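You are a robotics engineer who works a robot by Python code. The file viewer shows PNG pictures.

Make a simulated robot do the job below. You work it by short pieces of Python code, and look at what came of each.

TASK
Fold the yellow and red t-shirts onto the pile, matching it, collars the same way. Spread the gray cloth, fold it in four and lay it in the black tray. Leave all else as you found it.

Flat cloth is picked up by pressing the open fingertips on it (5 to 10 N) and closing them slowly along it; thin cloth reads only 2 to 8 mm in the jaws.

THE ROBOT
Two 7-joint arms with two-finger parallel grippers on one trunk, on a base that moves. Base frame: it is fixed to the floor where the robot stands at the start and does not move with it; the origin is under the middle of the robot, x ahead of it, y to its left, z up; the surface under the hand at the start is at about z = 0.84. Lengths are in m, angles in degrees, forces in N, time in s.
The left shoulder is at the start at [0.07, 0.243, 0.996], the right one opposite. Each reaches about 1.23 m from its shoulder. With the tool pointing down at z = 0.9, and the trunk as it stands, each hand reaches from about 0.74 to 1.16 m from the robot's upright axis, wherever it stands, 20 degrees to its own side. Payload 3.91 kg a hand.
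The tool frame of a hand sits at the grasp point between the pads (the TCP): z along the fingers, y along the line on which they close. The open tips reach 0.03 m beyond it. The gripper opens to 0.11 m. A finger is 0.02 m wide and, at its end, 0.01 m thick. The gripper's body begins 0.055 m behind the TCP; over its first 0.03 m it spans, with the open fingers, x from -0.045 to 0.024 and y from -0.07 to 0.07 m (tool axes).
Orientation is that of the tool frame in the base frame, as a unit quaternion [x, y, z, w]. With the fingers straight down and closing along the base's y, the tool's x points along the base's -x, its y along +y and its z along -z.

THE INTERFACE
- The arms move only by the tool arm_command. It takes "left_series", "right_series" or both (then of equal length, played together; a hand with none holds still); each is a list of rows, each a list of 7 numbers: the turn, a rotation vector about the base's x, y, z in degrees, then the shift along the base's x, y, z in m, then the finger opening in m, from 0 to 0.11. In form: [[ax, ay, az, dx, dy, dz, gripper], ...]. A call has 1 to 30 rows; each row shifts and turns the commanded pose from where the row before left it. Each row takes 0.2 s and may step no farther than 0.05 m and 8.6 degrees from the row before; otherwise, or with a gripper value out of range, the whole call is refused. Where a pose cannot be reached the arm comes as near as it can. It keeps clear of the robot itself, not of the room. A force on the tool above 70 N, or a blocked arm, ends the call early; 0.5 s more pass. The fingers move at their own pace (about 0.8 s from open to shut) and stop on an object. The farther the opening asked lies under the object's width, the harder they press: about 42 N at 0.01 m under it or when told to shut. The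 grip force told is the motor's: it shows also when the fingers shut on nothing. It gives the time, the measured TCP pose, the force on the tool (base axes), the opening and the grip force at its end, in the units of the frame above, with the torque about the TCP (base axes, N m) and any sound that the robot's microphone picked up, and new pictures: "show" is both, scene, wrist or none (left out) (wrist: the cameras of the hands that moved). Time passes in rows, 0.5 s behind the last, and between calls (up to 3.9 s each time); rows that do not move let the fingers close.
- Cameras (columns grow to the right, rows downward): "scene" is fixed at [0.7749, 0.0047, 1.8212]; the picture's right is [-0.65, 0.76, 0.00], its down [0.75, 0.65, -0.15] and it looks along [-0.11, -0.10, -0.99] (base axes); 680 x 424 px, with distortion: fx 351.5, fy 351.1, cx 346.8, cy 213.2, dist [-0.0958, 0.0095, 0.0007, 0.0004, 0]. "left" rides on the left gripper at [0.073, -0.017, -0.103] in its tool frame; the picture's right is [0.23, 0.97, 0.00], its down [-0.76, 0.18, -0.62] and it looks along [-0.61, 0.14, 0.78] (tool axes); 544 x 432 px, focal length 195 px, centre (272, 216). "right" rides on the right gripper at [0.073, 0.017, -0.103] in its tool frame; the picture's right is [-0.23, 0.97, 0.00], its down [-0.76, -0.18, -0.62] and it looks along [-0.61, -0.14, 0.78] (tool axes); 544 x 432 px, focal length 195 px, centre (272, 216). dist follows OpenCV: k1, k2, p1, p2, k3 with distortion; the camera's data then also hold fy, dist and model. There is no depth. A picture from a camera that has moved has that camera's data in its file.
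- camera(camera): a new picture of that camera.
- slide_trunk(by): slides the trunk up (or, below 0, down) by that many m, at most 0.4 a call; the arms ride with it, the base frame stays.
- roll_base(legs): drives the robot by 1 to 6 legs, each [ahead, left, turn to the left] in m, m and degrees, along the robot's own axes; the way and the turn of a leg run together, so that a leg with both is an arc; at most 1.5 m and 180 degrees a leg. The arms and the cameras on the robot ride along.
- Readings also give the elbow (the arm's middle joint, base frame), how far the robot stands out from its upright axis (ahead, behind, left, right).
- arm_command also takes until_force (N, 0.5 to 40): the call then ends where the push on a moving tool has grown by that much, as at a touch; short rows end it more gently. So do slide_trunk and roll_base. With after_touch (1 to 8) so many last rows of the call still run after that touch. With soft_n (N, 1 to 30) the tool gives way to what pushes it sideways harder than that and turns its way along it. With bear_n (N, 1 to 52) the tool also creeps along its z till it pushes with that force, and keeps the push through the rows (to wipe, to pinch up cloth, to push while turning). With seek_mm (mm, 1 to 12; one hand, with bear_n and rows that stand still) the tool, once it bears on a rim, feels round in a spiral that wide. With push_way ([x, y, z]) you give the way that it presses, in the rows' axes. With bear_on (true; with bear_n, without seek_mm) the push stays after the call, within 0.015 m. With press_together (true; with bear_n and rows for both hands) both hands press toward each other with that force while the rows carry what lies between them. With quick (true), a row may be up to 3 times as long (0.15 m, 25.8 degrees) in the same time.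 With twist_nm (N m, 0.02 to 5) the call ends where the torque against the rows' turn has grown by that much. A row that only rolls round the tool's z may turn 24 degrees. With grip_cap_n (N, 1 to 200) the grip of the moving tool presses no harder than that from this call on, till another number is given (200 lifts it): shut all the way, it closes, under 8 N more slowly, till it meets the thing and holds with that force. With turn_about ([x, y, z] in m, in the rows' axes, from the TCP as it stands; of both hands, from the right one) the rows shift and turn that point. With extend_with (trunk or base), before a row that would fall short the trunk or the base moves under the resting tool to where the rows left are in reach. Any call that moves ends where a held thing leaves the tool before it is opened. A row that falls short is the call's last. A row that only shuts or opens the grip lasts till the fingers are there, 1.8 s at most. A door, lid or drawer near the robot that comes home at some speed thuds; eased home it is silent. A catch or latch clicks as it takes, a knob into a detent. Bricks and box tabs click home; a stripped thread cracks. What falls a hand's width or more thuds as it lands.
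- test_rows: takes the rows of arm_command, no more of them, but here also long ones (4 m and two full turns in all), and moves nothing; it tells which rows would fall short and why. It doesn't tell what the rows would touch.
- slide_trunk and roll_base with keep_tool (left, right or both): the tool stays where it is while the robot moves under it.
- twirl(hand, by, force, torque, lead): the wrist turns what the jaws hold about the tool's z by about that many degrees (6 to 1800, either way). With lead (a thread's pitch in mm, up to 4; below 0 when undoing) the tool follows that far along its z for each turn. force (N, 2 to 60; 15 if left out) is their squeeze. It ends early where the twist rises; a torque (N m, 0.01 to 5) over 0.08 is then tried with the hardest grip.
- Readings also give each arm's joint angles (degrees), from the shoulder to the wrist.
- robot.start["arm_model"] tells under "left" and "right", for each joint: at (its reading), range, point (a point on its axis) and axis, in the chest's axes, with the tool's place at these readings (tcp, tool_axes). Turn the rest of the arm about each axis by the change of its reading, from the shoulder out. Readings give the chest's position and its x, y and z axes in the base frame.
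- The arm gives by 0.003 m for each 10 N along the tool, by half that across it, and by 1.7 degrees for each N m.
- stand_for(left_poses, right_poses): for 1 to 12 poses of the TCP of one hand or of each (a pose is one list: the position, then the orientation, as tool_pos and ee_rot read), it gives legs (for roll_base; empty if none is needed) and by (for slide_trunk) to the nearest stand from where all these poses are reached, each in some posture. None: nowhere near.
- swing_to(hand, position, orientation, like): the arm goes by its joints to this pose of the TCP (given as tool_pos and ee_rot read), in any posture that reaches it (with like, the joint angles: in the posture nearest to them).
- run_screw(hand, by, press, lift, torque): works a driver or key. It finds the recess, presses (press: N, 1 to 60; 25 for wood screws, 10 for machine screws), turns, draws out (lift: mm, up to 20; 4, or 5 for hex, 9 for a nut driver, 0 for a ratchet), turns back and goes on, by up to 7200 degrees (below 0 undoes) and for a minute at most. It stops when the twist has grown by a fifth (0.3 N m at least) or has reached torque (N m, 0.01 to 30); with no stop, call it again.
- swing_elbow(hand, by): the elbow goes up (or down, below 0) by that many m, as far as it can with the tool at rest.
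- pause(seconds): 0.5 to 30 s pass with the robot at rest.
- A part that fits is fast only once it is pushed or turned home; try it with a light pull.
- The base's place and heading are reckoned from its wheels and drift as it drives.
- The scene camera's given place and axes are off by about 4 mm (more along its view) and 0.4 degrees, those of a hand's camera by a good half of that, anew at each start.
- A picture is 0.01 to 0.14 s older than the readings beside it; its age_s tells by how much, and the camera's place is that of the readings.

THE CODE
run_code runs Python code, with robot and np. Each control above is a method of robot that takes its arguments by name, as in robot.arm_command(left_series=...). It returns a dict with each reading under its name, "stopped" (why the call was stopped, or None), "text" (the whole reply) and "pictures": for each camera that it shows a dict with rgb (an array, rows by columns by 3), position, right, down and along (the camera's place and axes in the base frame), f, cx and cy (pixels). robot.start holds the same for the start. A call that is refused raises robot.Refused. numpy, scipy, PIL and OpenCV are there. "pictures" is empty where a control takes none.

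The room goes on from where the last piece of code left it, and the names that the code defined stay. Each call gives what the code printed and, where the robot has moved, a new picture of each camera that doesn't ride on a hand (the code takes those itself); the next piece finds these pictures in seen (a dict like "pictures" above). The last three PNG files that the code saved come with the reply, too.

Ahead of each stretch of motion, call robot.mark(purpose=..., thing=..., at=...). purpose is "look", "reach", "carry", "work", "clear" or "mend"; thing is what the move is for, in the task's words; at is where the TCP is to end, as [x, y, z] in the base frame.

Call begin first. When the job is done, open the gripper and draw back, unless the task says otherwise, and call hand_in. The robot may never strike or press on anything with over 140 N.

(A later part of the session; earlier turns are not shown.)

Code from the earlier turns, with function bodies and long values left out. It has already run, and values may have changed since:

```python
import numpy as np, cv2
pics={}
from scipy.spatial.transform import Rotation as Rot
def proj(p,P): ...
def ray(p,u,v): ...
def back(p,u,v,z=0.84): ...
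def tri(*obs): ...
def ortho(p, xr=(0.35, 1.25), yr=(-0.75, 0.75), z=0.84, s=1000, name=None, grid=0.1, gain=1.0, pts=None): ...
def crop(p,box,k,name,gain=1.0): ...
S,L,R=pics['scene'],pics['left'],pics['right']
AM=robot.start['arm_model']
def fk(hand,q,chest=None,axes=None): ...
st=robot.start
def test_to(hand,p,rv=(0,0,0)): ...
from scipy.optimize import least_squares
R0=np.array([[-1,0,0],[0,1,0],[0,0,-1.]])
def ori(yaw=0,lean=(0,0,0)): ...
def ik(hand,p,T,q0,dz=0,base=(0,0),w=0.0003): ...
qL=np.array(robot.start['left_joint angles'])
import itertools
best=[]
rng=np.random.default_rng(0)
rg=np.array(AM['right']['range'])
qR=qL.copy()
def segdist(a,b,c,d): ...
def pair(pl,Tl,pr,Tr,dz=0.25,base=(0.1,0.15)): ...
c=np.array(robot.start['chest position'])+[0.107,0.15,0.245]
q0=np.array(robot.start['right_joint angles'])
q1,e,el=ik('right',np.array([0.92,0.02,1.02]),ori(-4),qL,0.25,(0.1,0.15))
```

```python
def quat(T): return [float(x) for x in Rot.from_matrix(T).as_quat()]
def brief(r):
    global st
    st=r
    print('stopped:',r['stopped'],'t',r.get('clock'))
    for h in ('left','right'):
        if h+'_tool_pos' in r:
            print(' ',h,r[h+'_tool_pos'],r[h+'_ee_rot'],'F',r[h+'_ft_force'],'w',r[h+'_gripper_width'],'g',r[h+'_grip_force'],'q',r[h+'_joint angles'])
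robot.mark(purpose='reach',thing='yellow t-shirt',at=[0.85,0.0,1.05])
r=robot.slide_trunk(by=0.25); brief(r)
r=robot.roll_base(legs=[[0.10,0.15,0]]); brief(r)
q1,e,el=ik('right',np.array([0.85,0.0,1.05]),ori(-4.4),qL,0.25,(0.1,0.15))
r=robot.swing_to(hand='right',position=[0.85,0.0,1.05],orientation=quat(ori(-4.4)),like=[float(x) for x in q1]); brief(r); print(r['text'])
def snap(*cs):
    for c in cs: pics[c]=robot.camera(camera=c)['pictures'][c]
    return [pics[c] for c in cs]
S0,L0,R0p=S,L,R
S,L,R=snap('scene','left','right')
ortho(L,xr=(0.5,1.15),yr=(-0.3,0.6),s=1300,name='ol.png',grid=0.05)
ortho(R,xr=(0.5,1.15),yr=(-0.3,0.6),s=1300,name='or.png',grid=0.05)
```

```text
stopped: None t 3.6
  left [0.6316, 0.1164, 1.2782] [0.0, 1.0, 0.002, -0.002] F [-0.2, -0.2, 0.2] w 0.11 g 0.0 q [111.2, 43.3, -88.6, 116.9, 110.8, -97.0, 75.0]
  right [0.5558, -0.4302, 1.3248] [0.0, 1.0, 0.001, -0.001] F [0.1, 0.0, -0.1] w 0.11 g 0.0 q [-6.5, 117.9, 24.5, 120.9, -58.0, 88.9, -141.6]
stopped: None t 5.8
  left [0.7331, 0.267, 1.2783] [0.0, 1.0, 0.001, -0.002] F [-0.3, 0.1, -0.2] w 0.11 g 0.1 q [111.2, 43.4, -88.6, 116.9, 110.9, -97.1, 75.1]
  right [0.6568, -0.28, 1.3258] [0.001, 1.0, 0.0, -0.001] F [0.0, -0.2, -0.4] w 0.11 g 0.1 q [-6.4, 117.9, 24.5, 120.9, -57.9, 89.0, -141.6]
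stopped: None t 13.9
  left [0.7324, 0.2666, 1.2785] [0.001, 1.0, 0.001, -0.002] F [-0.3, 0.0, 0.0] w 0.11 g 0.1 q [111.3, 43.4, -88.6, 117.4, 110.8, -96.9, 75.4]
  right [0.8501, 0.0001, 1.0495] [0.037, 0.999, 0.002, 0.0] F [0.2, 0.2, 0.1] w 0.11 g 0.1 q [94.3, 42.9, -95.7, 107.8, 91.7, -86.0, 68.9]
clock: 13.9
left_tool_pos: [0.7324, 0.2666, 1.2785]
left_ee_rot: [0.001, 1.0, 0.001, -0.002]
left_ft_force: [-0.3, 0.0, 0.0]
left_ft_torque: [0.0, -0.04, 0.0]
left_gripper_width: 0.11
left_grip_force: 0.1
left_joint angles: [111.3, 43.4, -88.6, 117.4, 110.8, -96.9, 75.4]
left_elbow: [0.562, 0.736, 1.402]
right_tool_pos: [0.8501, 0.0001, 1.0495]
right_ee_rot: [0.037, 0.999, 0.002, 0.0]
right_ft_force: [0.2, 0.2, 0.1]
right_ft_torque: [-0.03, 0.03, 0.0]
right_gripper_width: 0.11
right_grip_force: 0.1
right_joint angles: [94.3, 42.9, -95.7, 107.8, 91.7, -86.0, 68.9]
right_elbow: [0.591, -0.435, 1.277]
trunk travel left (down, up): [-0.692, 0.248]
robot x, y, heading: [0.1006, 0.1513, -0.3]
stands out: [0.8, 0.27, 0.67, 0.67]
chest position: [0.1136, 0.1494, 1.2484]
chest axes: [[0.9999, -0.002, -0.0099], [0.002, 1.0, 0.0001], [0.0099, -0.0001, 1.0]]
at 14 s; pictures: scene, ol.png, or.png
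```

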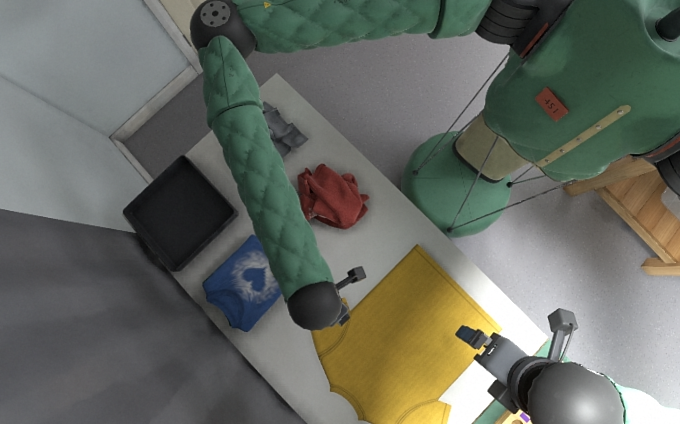

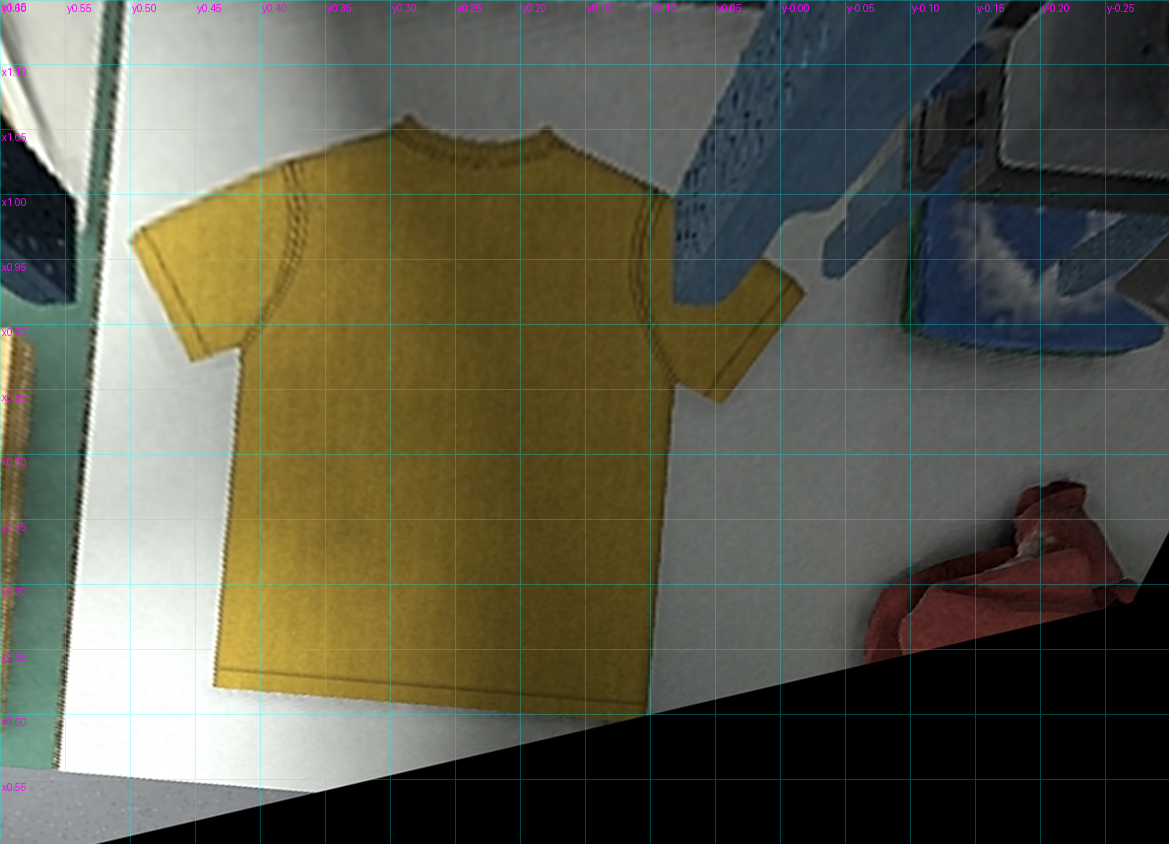

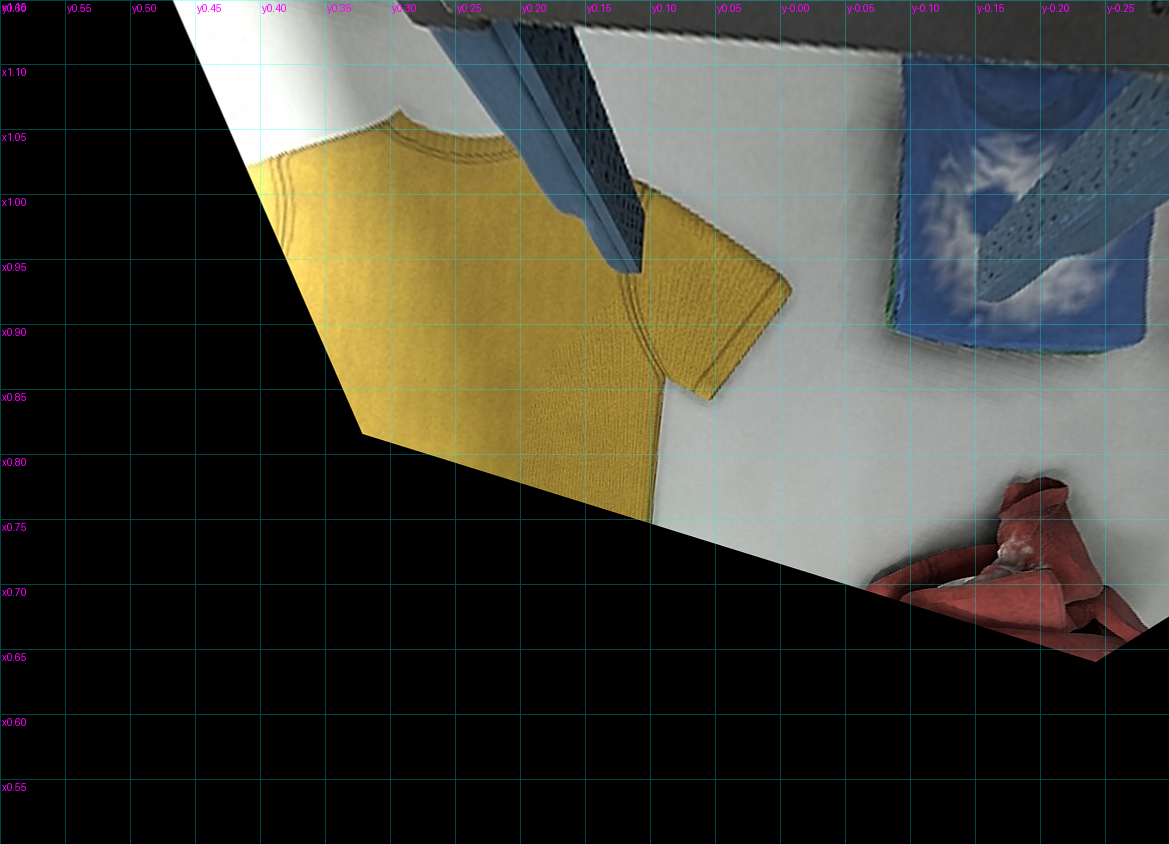

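```python
from scipy.interpolate import CubicHermiteSpline, PchipInterpolator
from scipy.spatial.transform import Slerp
ZT=0.84
gcmd={'left':0.11,'right':0.11}
def cur(h):
    T=Rot.from_quat(st[h+'_ee_rot']).as_matrix(); return np.array(st[h+'_tool_pos'])+0.03*T[:,2],T
def mkrows(W,v=0.04,wmax=7.0,minseg=1.0,start=None,ease=True):
    """W: hand -> list of (tip point, T, grip); same count per hand. Returns rows."""
    seq={}
    for h,w in W.items():
        p,T=cur(h) if start is None else start[h][:2]
        s=[(p,T,gcmd[h] if start is None else start[h][2])]
        for a in w:
            s.append((s[-1][0] if a[0] is None else np.array(a[0],float), s[-1][1] if a[1] is None else a[1], s[-1][2] if a[2] is None else a[2]))
        seq[h]=s
    n=len(next(iter(seq.values())))
    vs=v if hasattr(v,'__len__') else [v]*(n-1)
    d=[max([minseg]+[max(np.linalg.norm(s[i+1][0]-s[i][0])/vs[i],np.degrees(Rot.from_matrix(s[i+1][1]@s[i][1].T).magnitude())/wmax) for s in seq.values()]) for i in range(n-1)]
    t=np.r_[0,np.cumsum(d)]; N=int(np.ceil(t[-1]))+(2 if ease else 0)
    while True:
        if ease and N>=3:
            sp=np.minimum(1,np.minimum(np.arange(1,N+1),np.arange(N,0,-1))/2.5)
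        else: sp=np.ones(N)
        ts=np.clip(np.r_[0,np.cumsum(sp)]/sp.sum()*t[-1],0,t[-1])
        out={};ok=True
        for h,s in seq.items():
            P=PchipInterpolator(t,np.array([a[0] for a in s]))(ts)
            Rs=Slerp(t,Rot.from_matrix(np.array([a[1] for a in s])))(ts)
            G=np.interp(ts,t,[a[2] for a in s])
            C=P-0.03*Rs.as_matrix()[:,:,2]
            rows=[]
            for k in range(N):
                rv=np.degrees((Rs[k+1]*Rs[k].inv()).as_rotvec()); dp=C[k+1]-C[k]
                if np.linalg.norm(rv)>8.5 or np.linalg.norm(dp)>0.0495: ok=False
                rows.append([float(x) for x in np.r_[rv,dp,np.clip(G[k+1],0,0.11)]])
            out[h+'_series']=rows
        if ok: return out
        N+=1
def play(rows,quiet=False,**kw):
    global st
    N=len(next(iter(rows.values())))
    k=int(np.ceil(N/30)); m=int(np.ceil(N/k))
    for i in range(0,N,m):
        part={a:b[i:i+m] for a,b in rows.items()}
        r=robot.arm_command(**part,**kw); st=r
        for a,b in part.items(): gcmd[a.split('_')[0]]=b[-1][6]
        if r['stopped']: break
    if not quiet or r['stopped']: tell(r)
    return r
def tell(r):
    print('stopped:',r['stopped'],'t',r.get('clock'),[f'{k}: {v}' for k,v in r.items() if 'short' in k or 'sound' in k or 'heard' in k])
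    for h in ('left','right'):
        p,T=cur(h); print(' ',h,'tip',p.round(4),'z',T[:,2].round(2),'F',r[h+'_ft_force'],'w',r[h+'_gripper_width'],'g',r[h+'_grip_force'],'q',np.round(r[h+'_joint angles']))
def check(rows):
    N=len(next(iter(rows.values())))
    if N>30:
        k=int(np.ceil(N/30)); r2={}
        for a,b in rows.items():
            o=[]
            for i in range(0,N,k):
                Rr=Rot.identity();dp=np.zeros(3)
                for x in b[i:i+k]: Rr=Rot.from_rotvec(np.radians(x[:3]))*Rr; dp+=x[3:6]
                o.append([float(x) for x in np.r_[np.degrees(Rr.as_rotvec()),dp,b[min(i+k,N)-1][6]]])
            r2[a]=o
        rows=r2
    t=robot.test_rows(**rows)['text']
    if 'every row is in reach' not in t: print('TEST:',t); return False
    return True
def go(W,force=False,quiet=False,kw={},**k):
    rows=mkrows(W,**k)
    if not check(rows) and not force: raise RuntimeError('not in reach')
    return play(rows,quiet=quiet,**kw)
def mark(purpose,thing,tip): robot.mark(purpose=purpose,thing=thing,at=[float(tip[0]),float(tip[1]),float(tip[2])+0.03])
class Fr:
    def __init__(s,o,ang):
        s.o=np.array([o[0],o[1],ZT]); s.a=ang; c,n=np.cos(np.radians(ang)),np.sin(np.radians(ang)); s.u=np.array([c,n,0]); s.v=np.array([-n,c,0])
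    def p(s,u,v,h=0): return s.o+u*s.u+v*s.v+np.array([0,0,h])
    def inv(s,P): d=np.r_[P[:2],ZT]-s.o; return np.array([d@s.u,d@s.v])
    def T(s,yaw=0,lu=0,lv=0):
        # lu / lv : the hand's body leans toward +u / +v by so many degrees
        return ori(s.a+yaw,lu*s.v-lv*s.u)
Y=Fr((0.612,0.275),-4.4)
mark('reach','yellow t-shirt',Y.p(0.02,-0.143,0.03))
r=go({'left':[(Y.p(0.02,-0.135,0.10),Y.T(),0.04),(Y.p(0.02,-0.143,0.03),Y.T(),0.032)],
      'right':[(Y.p(0.325,-0.23,0.07),Y.T(),0.04),(Y.p(0.333,-0.226,0.03),Y.T(),0.036)]},v=[0.045,0.025])
S,L,R=snap('scene','left','right')
def near(h,name,half=0.08,z=None,pts=None,s=4000):
    p,T=cur(h); w=st[h+'_gripper_width']
    q=[p+T[:,1]*a*(w/2+b)+T[:,0]*c for a in(1,-1) for b in (0,0.01) for c in (0.01,-0.01)]
    ortho(pics[h],xr=(p[0]-half,p[0]+half),yr=(p[1]-half*1.3,p[1]+half*1.3),z=ZT+0.002 if z is None else z,s=s,name=name,grid=0.02,pts=q+(pts or []))
near('left','ol.png');near('right','or.png')
```

```text
stopped: None t 17.8 []
  left tip [0.62  0.131 0.872] z [ 0.  0. -1.] F [-0.2, -0.2, 0.3] w 0.032 g 0.0 q [  88.   28. -107.  127.   77.  -77.   97.]
  right tip [0.927 0.023 0.871] z [-0.   -0.01 -1.  ] F [0.1, -0.1, -0.1] w 0.0371 g 0.0 q [  86.   35. -100.   93.   85.  -78.   64.]
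at 18 s; pictures: scene, ol.png, or.png
```

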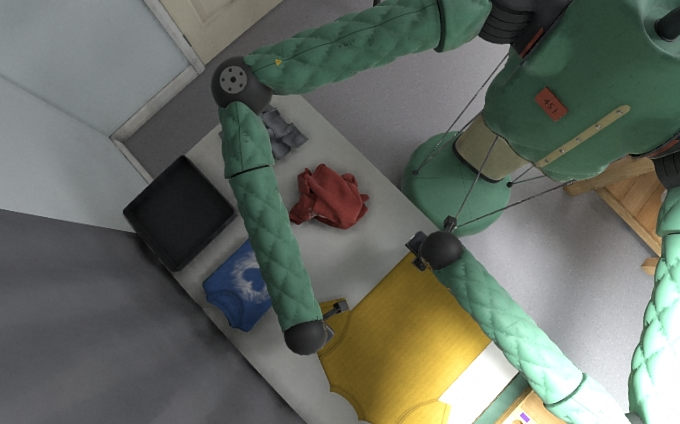

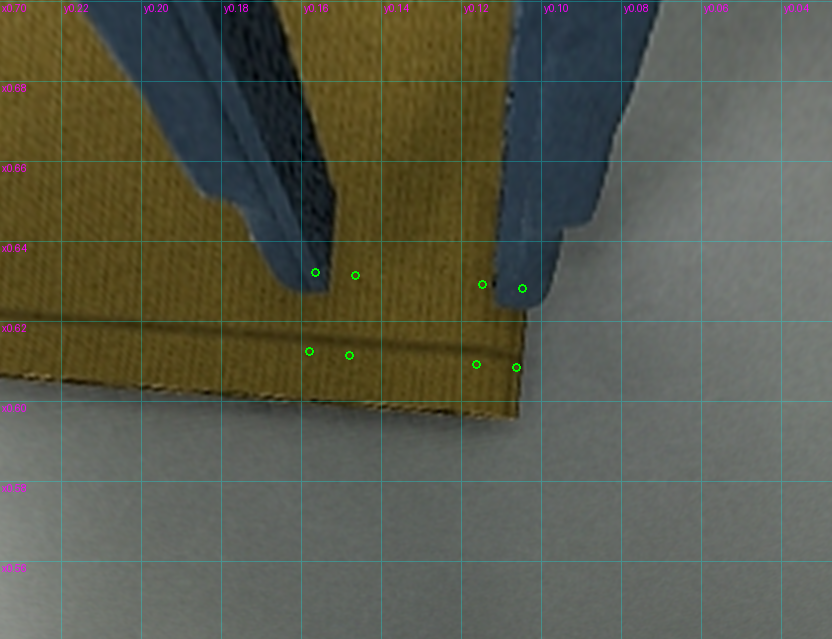

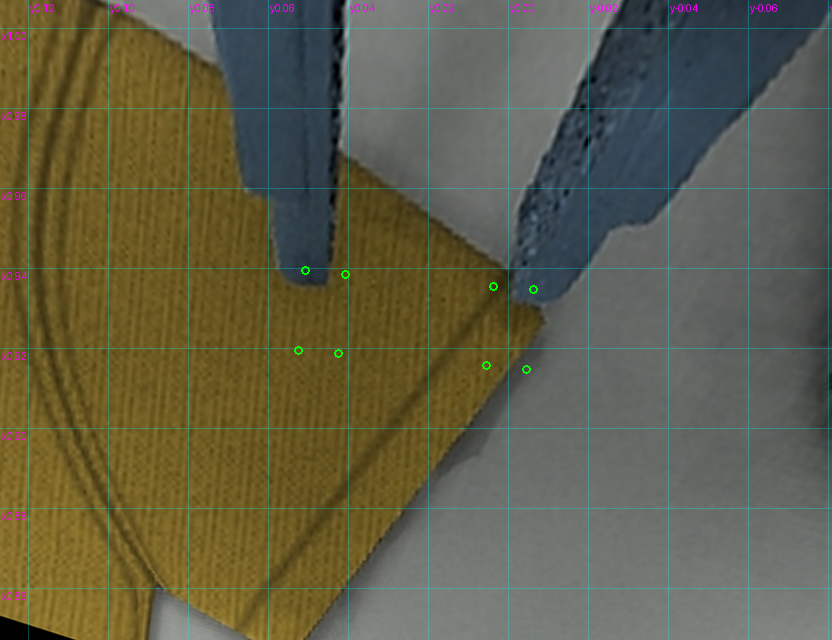

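```python
mark('reach','yellow t-shirt',Y.p(0.018,-0.13,0.0))
r=go({'left':[(Y.p(0.018,-0.144,0.007),Y.T(),None)],'right':[(Y.p(0.333,-0.226,0.007),Y.T(),None)]},v=0.02,ease=False)
def still(hs,n): return {h+'_series':[[0,0,0,0,0,0,gcmd[h]]]*n for h in hs}
r=play(still(['left','right'],4),bear_n=7); print(r['text'])
```

```text
stopped: None t 18.7 []
  left tip [0.619 0.13  0.847] z [ 0. -0. -1.] F [-0.5, -0.1, 0.1] w 0.032 g 0.0 q [  86.   28. -108.  126.   74.  -76.   97.]
  right tip [0.926 0.025 0.847] z [ 0. -0. -1.] F [0.1, 0.2, 0.0] w 0.0371 g 0.1 q [  84.   35. -100.   93.   84.  -76.   64.]
stopped: None t 19.7 []
  left tip [0.618 0.13  0.842] z [ 0.01 -0.   -1.  ] F [-0.6, -0.8, 7.3] w 0.032 g 0.1 q [  86.   28. -109.  126.   73.  -76.   97.]
  right tip [0.927 0.024 0.842] z [ 0.01  0.   -1.  ] F [-0.1, 0.2, 6.6] w 0.0359 g 0.1 q [  84.   34. -100.   92.   83.  -76.   64.]
clock: 19.7
left_tool_pos: [0.6181, 0.1302, 0.8718]
left_ee_rot: [0.038, 0.999, 0.0, 0.003]
left_ft_force: [-0.6, -0.8, 7.3]
left_mean force: [-0.17, -0.06, 2.1]
left_ft_torque: [0.13, -0.03, 0.01]
left_gripper_width: 0.032
left_grip_force: 0.1
left_joint angles: [85.6, 27.6, -108.6, 126.1, 73.4, -75.9, 97.0]
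left_elbow: [0.665, 0.61, 1.199]
right_tool_pos: [0.9265, 0.0243, 0.8724]
right_ee_rot: [0.04, 0.999, 0.001, 0.003]
right_ft_force: [-0.1, 0.2, 6.6]
right_mean force: [0.07, 0.08, 2.88]
right_ft_torque: [0.01, 0.01, 0.0]
right_gripper_width: 0.0359
right_grip_force: 0.1
right_joint angles: [83.6, 34.5, -100.1, 92.2, 83.3, -76.1, 63.6]
right_elbow: [0.633, -0.37, 1.191]
left joints allow a turn about the tool's z of: [270.0, -80.0]
right joints allow a turn about the tool's z of: [110.0, -230.0]
trunk travel left (down, up): [-0.692, 0.248]
robot x, y, heading: [0.1006, 0.1513, -0.3]
stands out: [0.88, 0.27, 0.55, 0.61]
chest position: [0.113, 0.1487, 1.2486]
chest axes: [[1.0, -0.0019, -0.0094], [0.0019, 1.0, 0.0006], [0.0094, -0.0007, 1.0]]
at 20 s; pictures: scene
```

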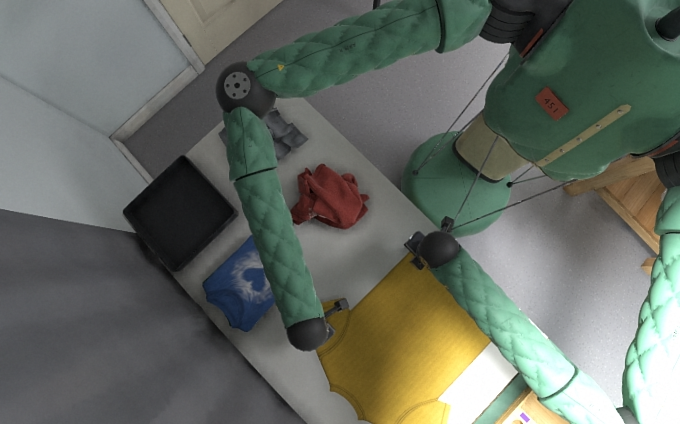

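```python
def closerows(D,n=6,tail=2):
    # D: hand -> total shift vector during closing
    out={}
    for h,d in D.items():
        w=gcmd[h]; d=np.array(d,float)
        out[h+'_series']=[[0,0,0]+[float(x) for x in d/n]+[float(max(0,w*(1-(k+1)/n)))] for k in range(n)]+[[0,0,0,0,0,0,0.0]]*tail
    return out
r=play(closerows({'left':Y.v*0.013,'right':Y.v*0.014}),bear_n=7)
S,L,R=snap('scene','left','right')
def wv(h,name,box=(130,90,410,290),k=4,gain=1.2): crop(pics[h],box,k,name,gain)
wv('left','ol.png');wv('right','or.png')
```

```text
stopped: None t 21.8 []
  left tip [0.62  0.143 0.842] z [-0. -0. -1.] F [-0.4, -1.8, 7.2] w 0.0035 g 41.8 q [  86.   29. -109.  127.   74.  -76.   96.]
  right tip [0.928 0.038 0.843] z [ 0. -0. -1.] F [0.3, -1.6, 6.0] w 0.0031 g 40.3 q [  83.   33. -100.   92.   83.  -76.   64.]
at 22 s; pictures: scene, ol.png, or.png
```

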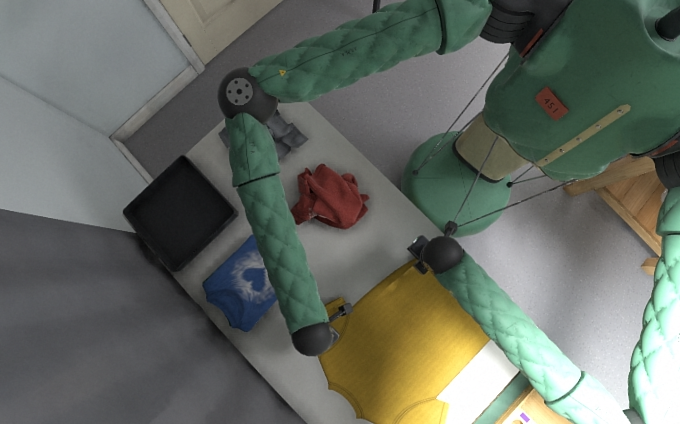

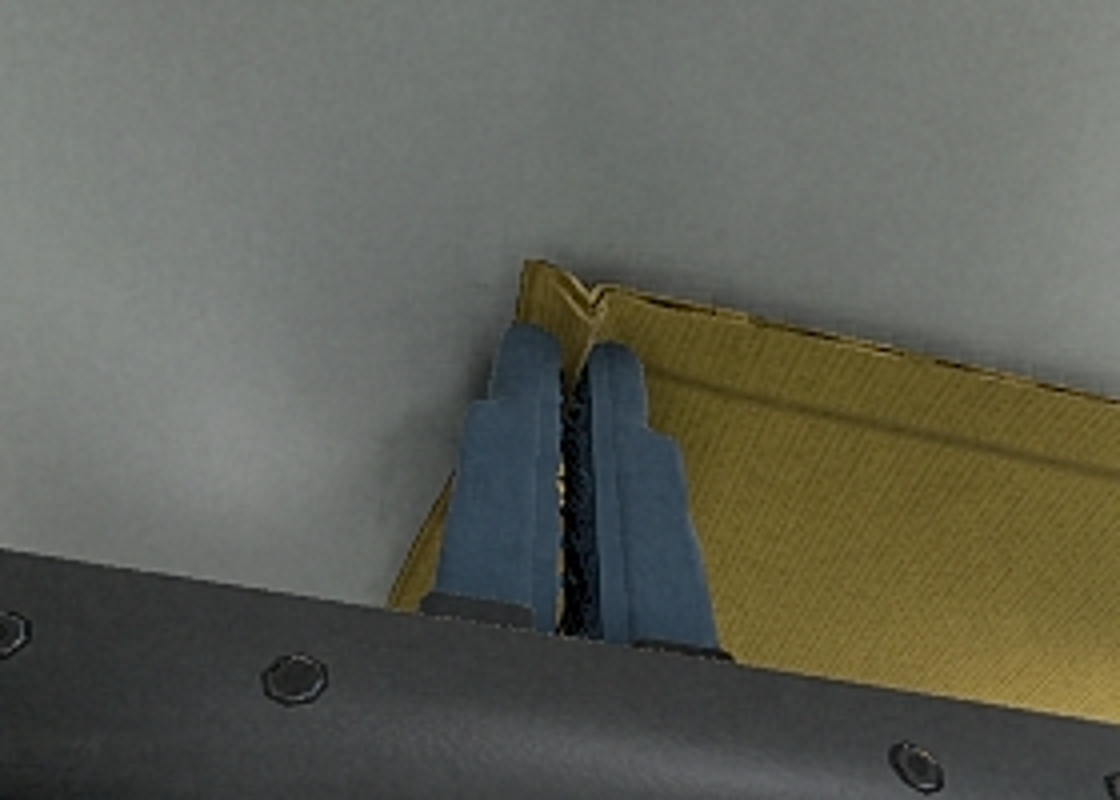

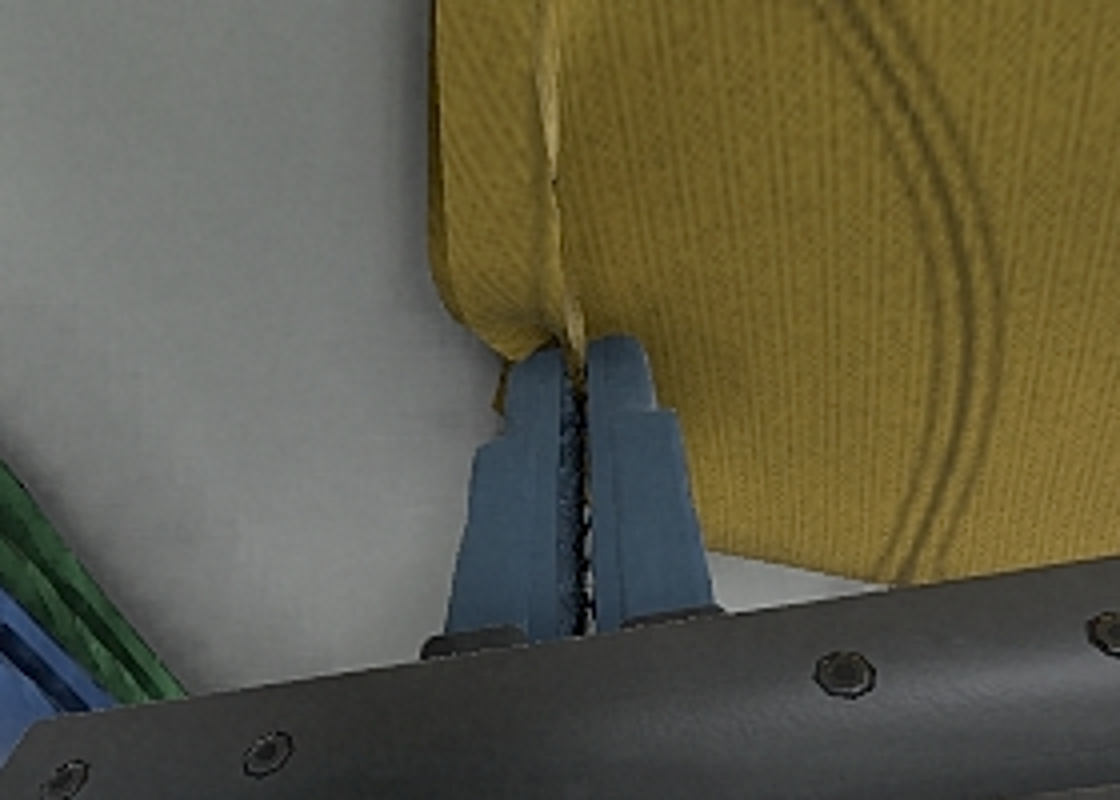

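```python
def arc(A,B,H,Tf,n=6,hend=None):
    A=np.array(A);B=np.array(B);out=[]
    for k in range(1,n+1):
        a=np.pi*k/n; s=(1-np.cos(a))/2
        P=A+(B-A)*s; P[2]+=H*np.sin(a)
        out.append((P,Tf(k/n),None))
    return out
A_l=cur('left')[0];A_r=cur('right')[0]
B_l=Y.p(Y.inv(A_l)[0],-0.054,0.021);B_r=Y.p(Y.inv(A_r)[0],0.026,0.022)
mark('work','yellow t-shirt',B_r)
r=go({'left':arc(A_l,B_l,0.026,lambda s:Y.T(lv=35*s)),'right':arc(A_r,B_r,0.085,lambda s:Y.T(lv=35*s))},v=0.028)
S,L,R=snap('scene','left','right')
wv('left','ol.png',(0,0,544,330),2);wv('right','or.png',(0,0,544,330),2)
ortho(S,xr=(0.55,1.15),yr=(-0.1,0.55),s=1500,name='o.png',grid=0.05)
```

```text
stopped: None t 25.7 []
  left tip [0.625 0.22  0.858] z [-0.05 -0.57 -0.82] F [0.3, -0.2, 0.2] w 0.0031 g 41.6 q [  77.   55. -103.  131.   80.  -44.   69.]
  right tip [0.946 0.275 0.858] z [-0.05 -0.57 -0.82] F [-0.1, -0.5, 0.1] w 0.0031 g 39.6 q [  87.   -5. -110.   60.   84. -104.   70.]
at 26 s; pictures: scene, ol.png, or.png, o.png
```

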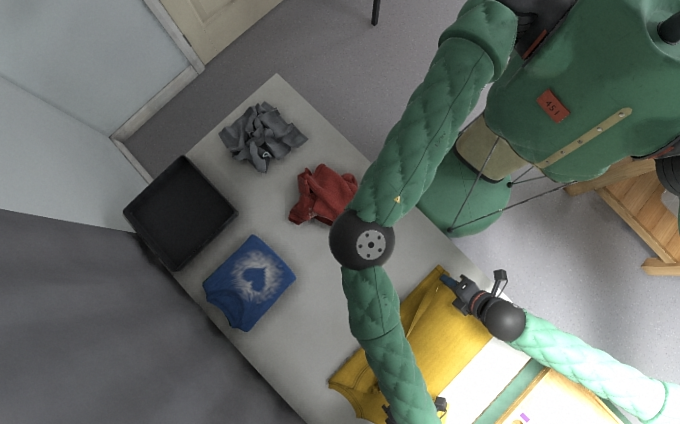

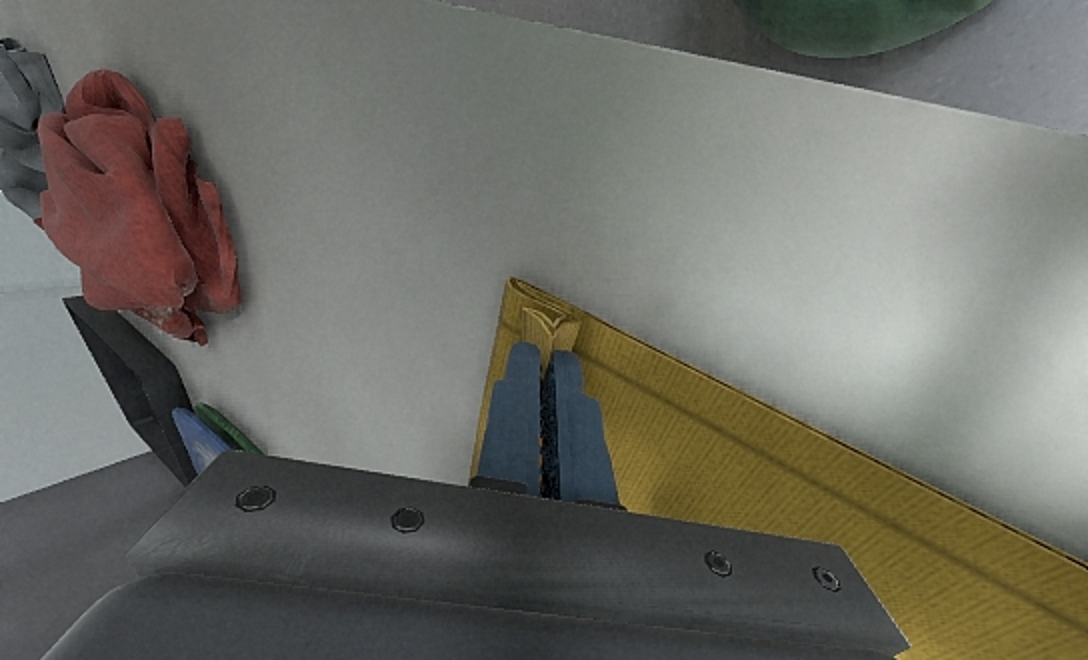

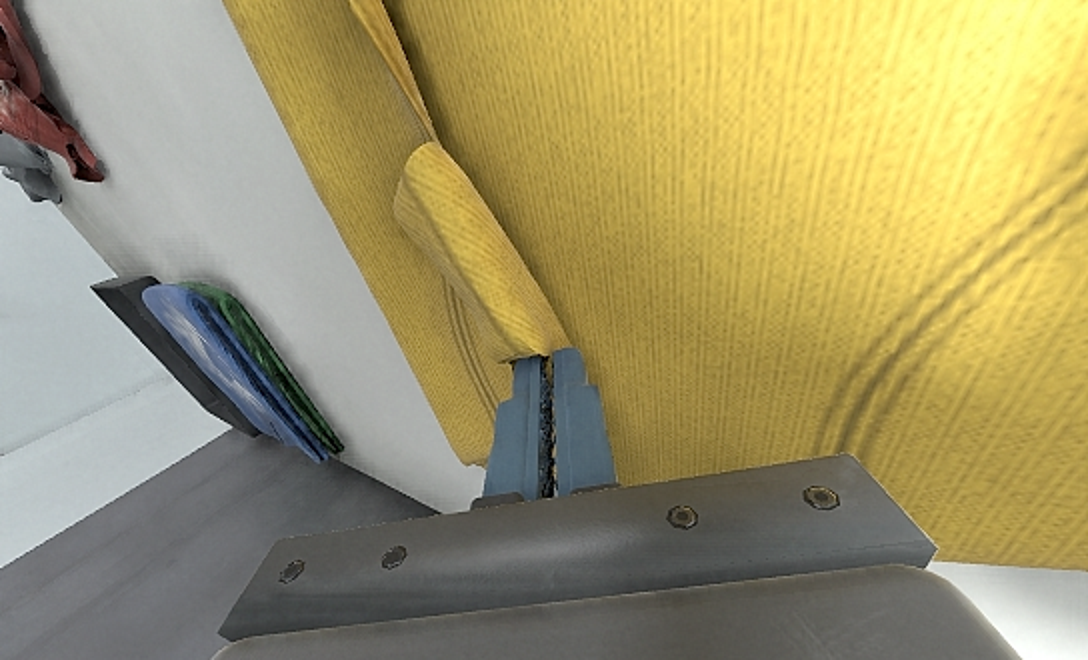

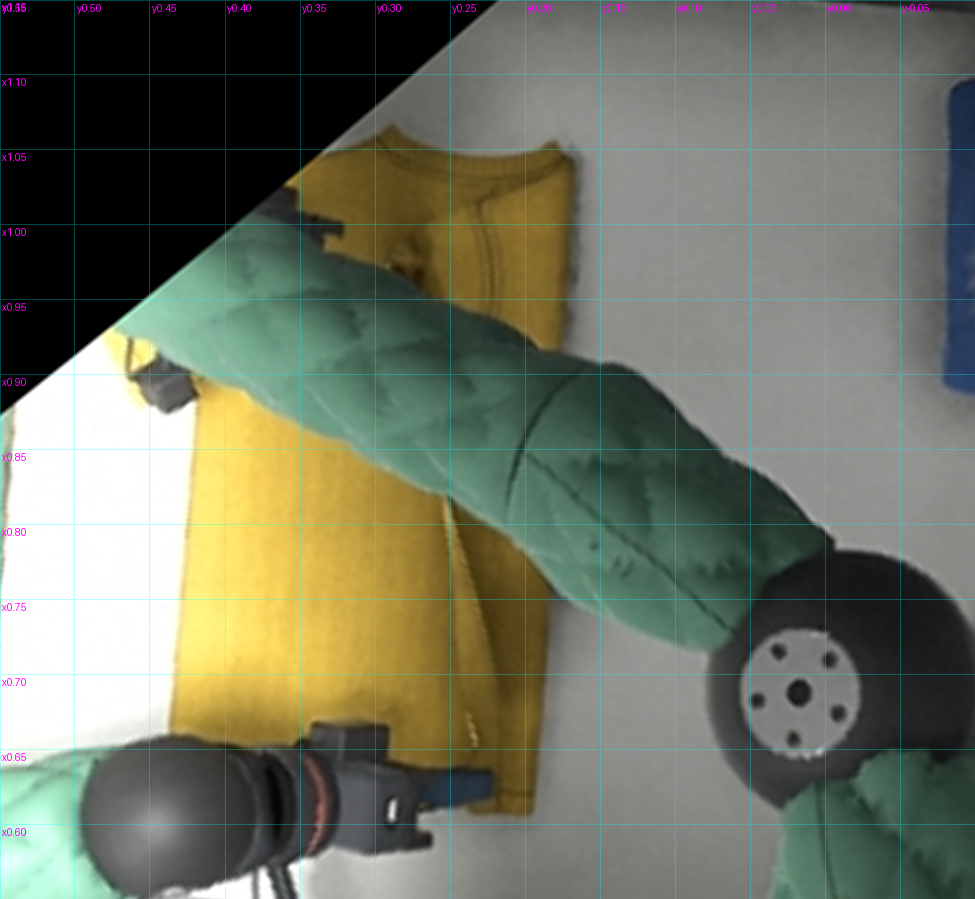

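```python
pl=cur('left')[0];pr=cur('right')[0]
mark('work','yellow t-shirt',pr-Y.v*0.028)
r=go({'left':[(pl-Y.v*0.005+[0,0,0.003],None,None),(pl-Y.v*0.009+[0,0,0.002],None,None)],
      'right':[(pr-Y.v*0.016+[0,0,0.012],None,None),(pr-Y.v*0.030+[0,0,0.003],None,None)]},v=0.015,ease=False)
S,L,R=snap('scene','left','right')
wv('left','ol.png',(0,0,544,330),2);wv('right','or.png',(0,0,544,330),2)
ortho(S,xr=(0.55,1.15),yr=(-0.1,0.55),s=1500,name='o.png',grid=0.05)
```

```text
stopped: None t 27.2 []
  left tip [0.625 0.211 0.859] z [-0.05 -0.57 -0.82] F [0.2, -0.2, 0.1] w 0.0031 g 41.7 q [  77.   54. -103.  131.   79.  -44.   71.]
  right tip [0.944 0.246 0.861] z [-0.05 -0.57 -0.82] F [0.2, -0.5, 0.4] w 0.0031 g 40.4 q [  87.   -1. -109.   64.   84. -104.   70.]
at 28 s; pictures: scene, ol.png, or.png, o.png
```

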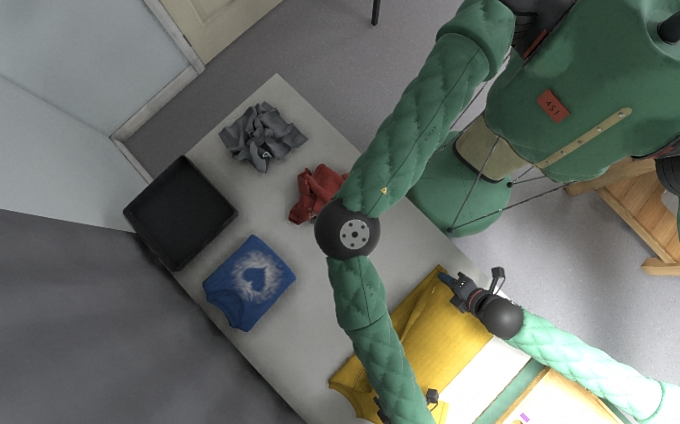

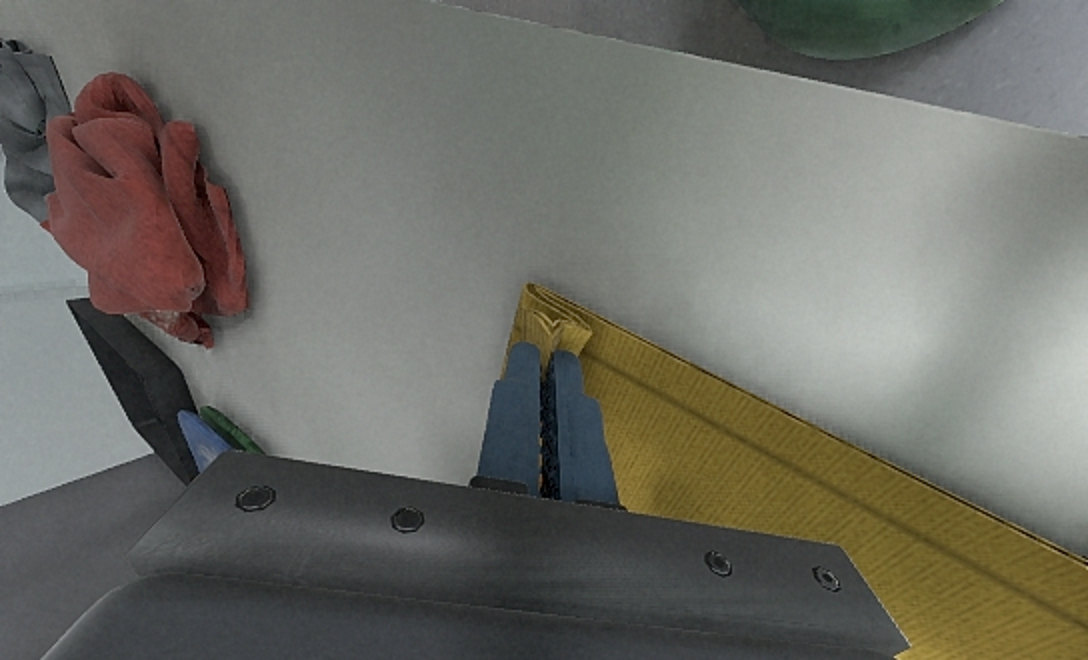

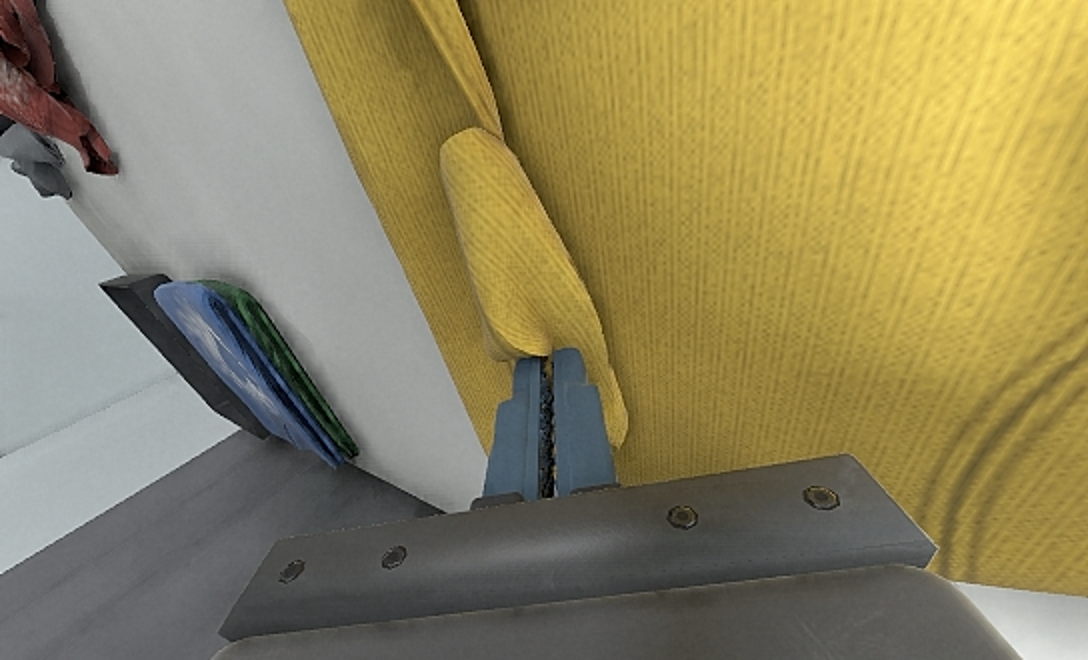

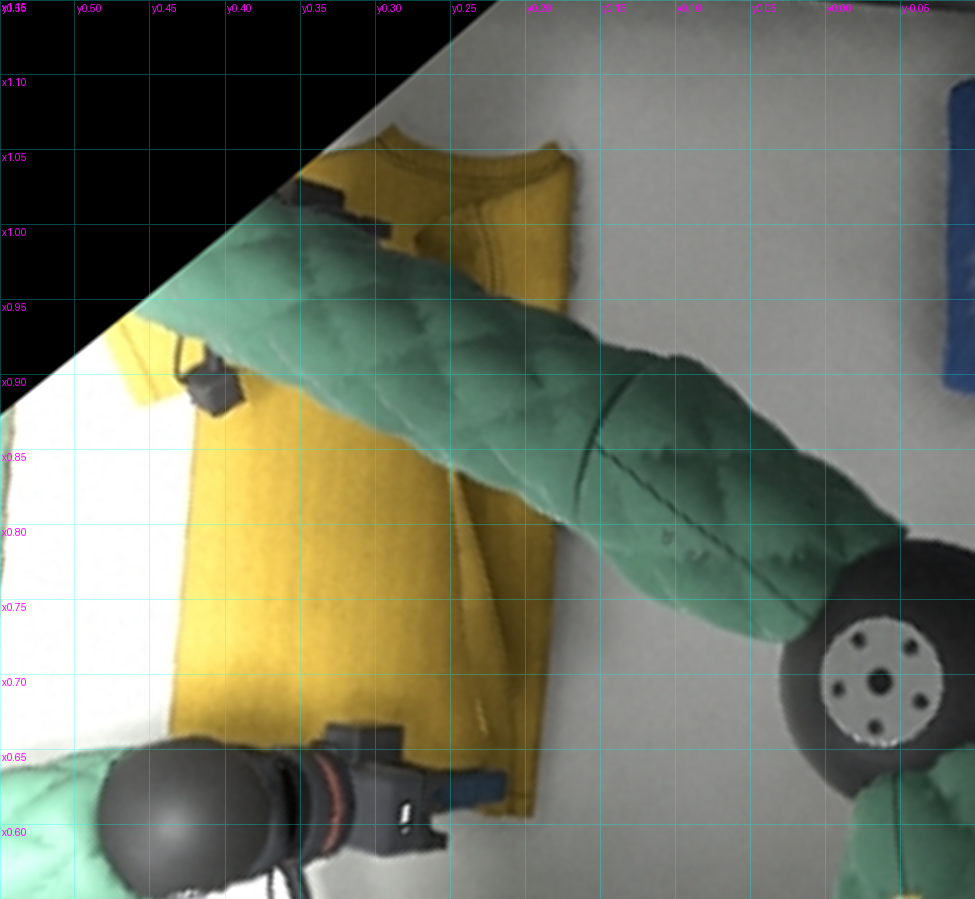

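```python
ul=Y.inv(cur('left')[0])[0];ur=Y.inv(cur('right')[0])[0]
mark('work','yellow t-shirt',Y.p(ur,0.024,0.01))
r=go({'left':[(Y.p(ul,-0.055,0.011),Y.T(lv=8),None)],'right':[(Y.p(ur,0.024,0.011),Y.T(lv=8),None)]},v=0.02,ease=False,quiet=True)
mark('clear','yellow t-shirt',Y.p(ur,0.12,0.05))
rows=mkrows({'left':[(Y.p(ul,-0.054,0.009),Y.T(lv=4),0.014),(Y.p(ul,-0.052,0.008),Y.T(),0.016),(Y.p(ul,0.005,0.007),Y.T(),0.016),(Y.p(ul,0.03,0.05),Y.T(),0.03)],
      'right':[(Y.p(ur,0.025,0.009),Y.T(lv=4),0.014),(Y.p(ur,0.027,0.008),Y.T(),0.016),(Y.p(ur,0.095,0.007),Y.T(),0.016),(Y.p(ur,0.11,0.06),Y.T(),0.03)]},v=0.018,ease=False)
if check(rows): play(rows)
S,L,R=snap('scene','left','right')
wv('left','ol.png',(0,0,544,330),2);wv('right','or.png',(0,0,544,330),2)
ortho(S,xr=(0.55,1.15),yr=(-0.1,0.55),s=1500,name='o.png',grid=0.05)
```

```text
stopped: None t 31.3 []
  left tip [0.631 0.303 0.889] z [-0. -0. -1.] F [-0.3, 0.0, 0.3] w 0.0304 g 0.1 q [  91.   50. -109.  134.   77.  -76.   82.]
  right tip [0.952 0.36  0.9  ] z [ 0.01  0.   -1.  ] F [0.0, 0.3, 0.1] w 0.0304 g 0.0 q [ 85.   3. -96.  69.  87. -82.  71.]
at 31 s; pictures: scene, ol.png, or.png, o.png
```

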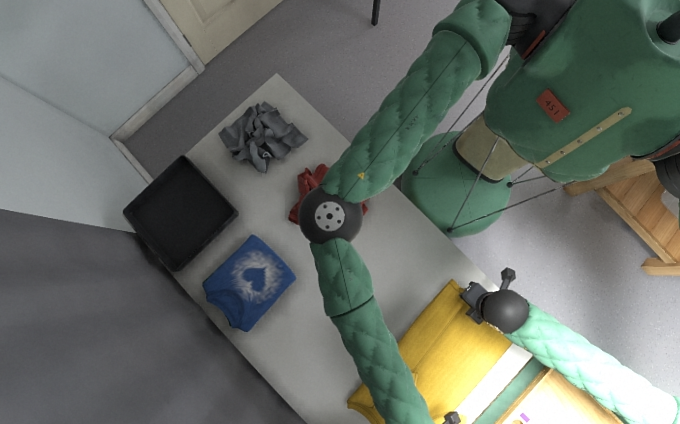

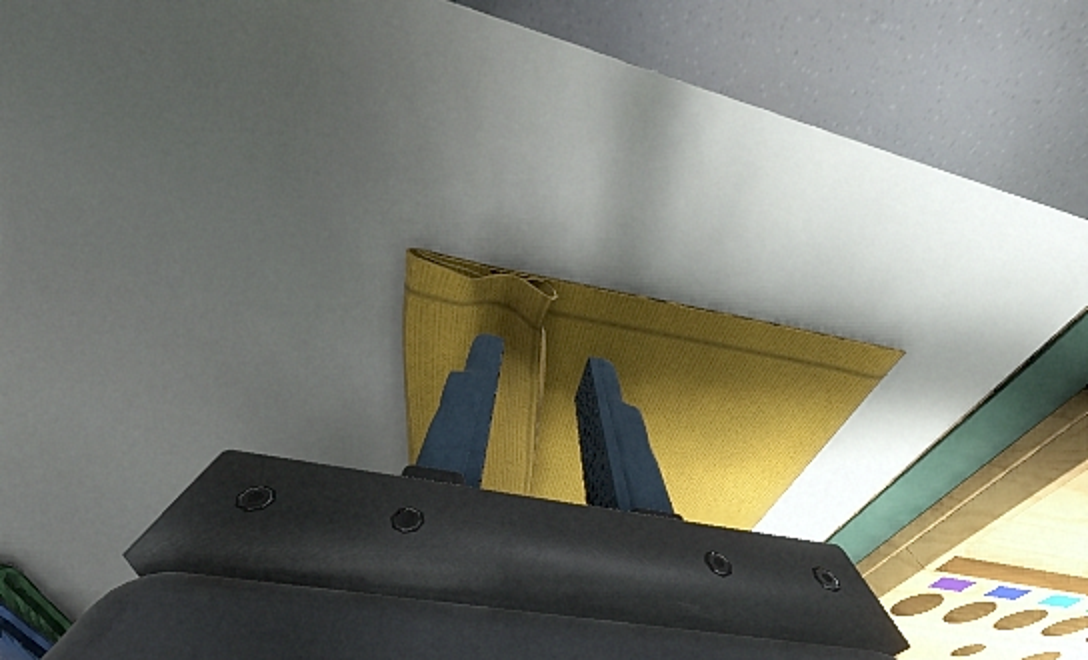

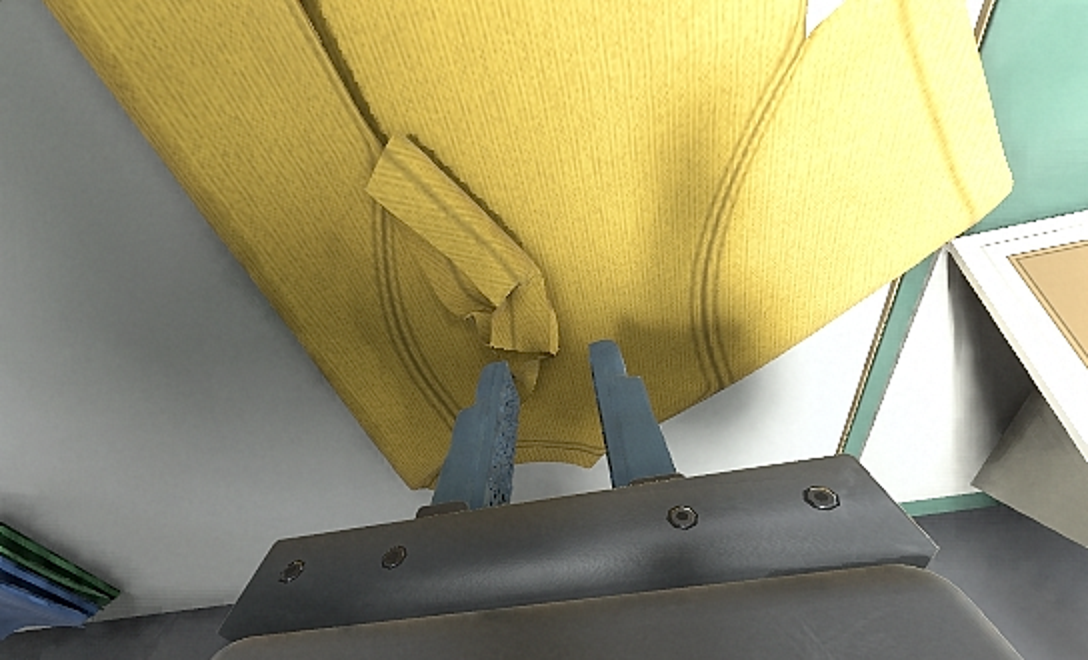

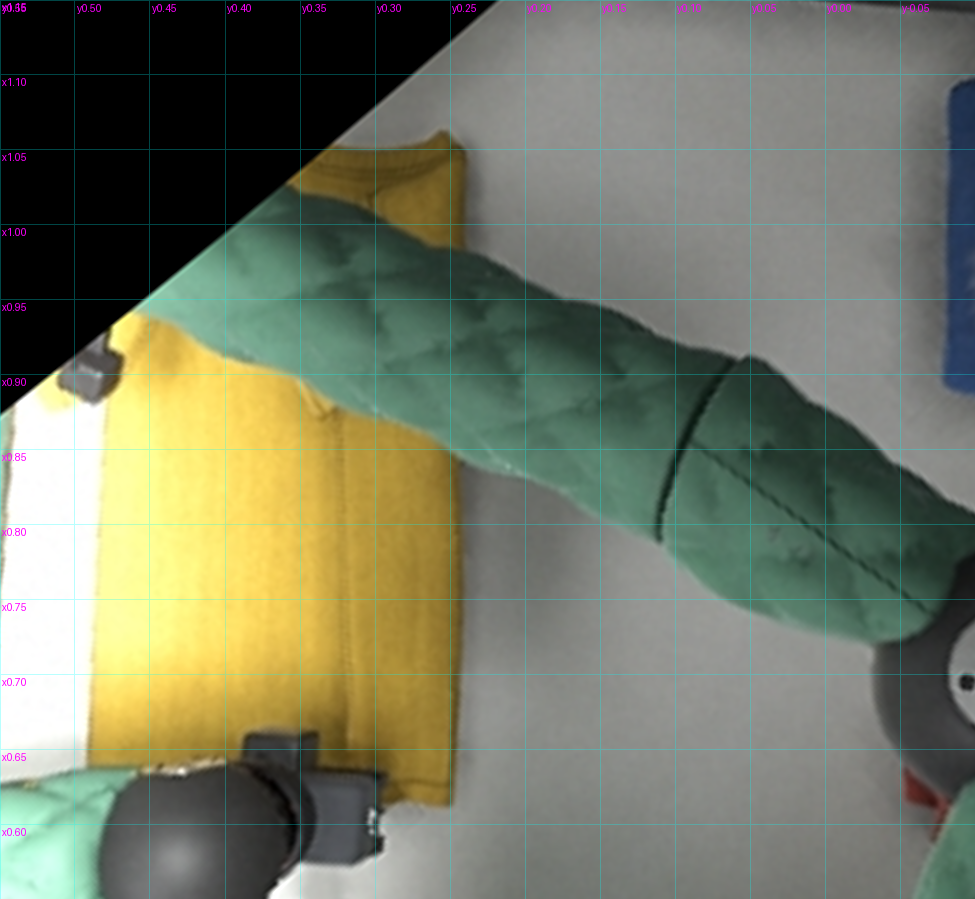

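```python
ortho(R,xr=(0.8,1.12),yr=(0.2,0.65),s=2400,name='or.png',grid=0.05,z=0.843)
ortho(L,xr=(0.55,0.85),yr=(0.2,0.6),s=2400,name='ol.png',grid=0.05,z=0.843)
wv('right','a.png',(150,40,330,220),6,gain=0.8)
```

```text
at 31 s; pictures: or.png, ol.png, a.png
```

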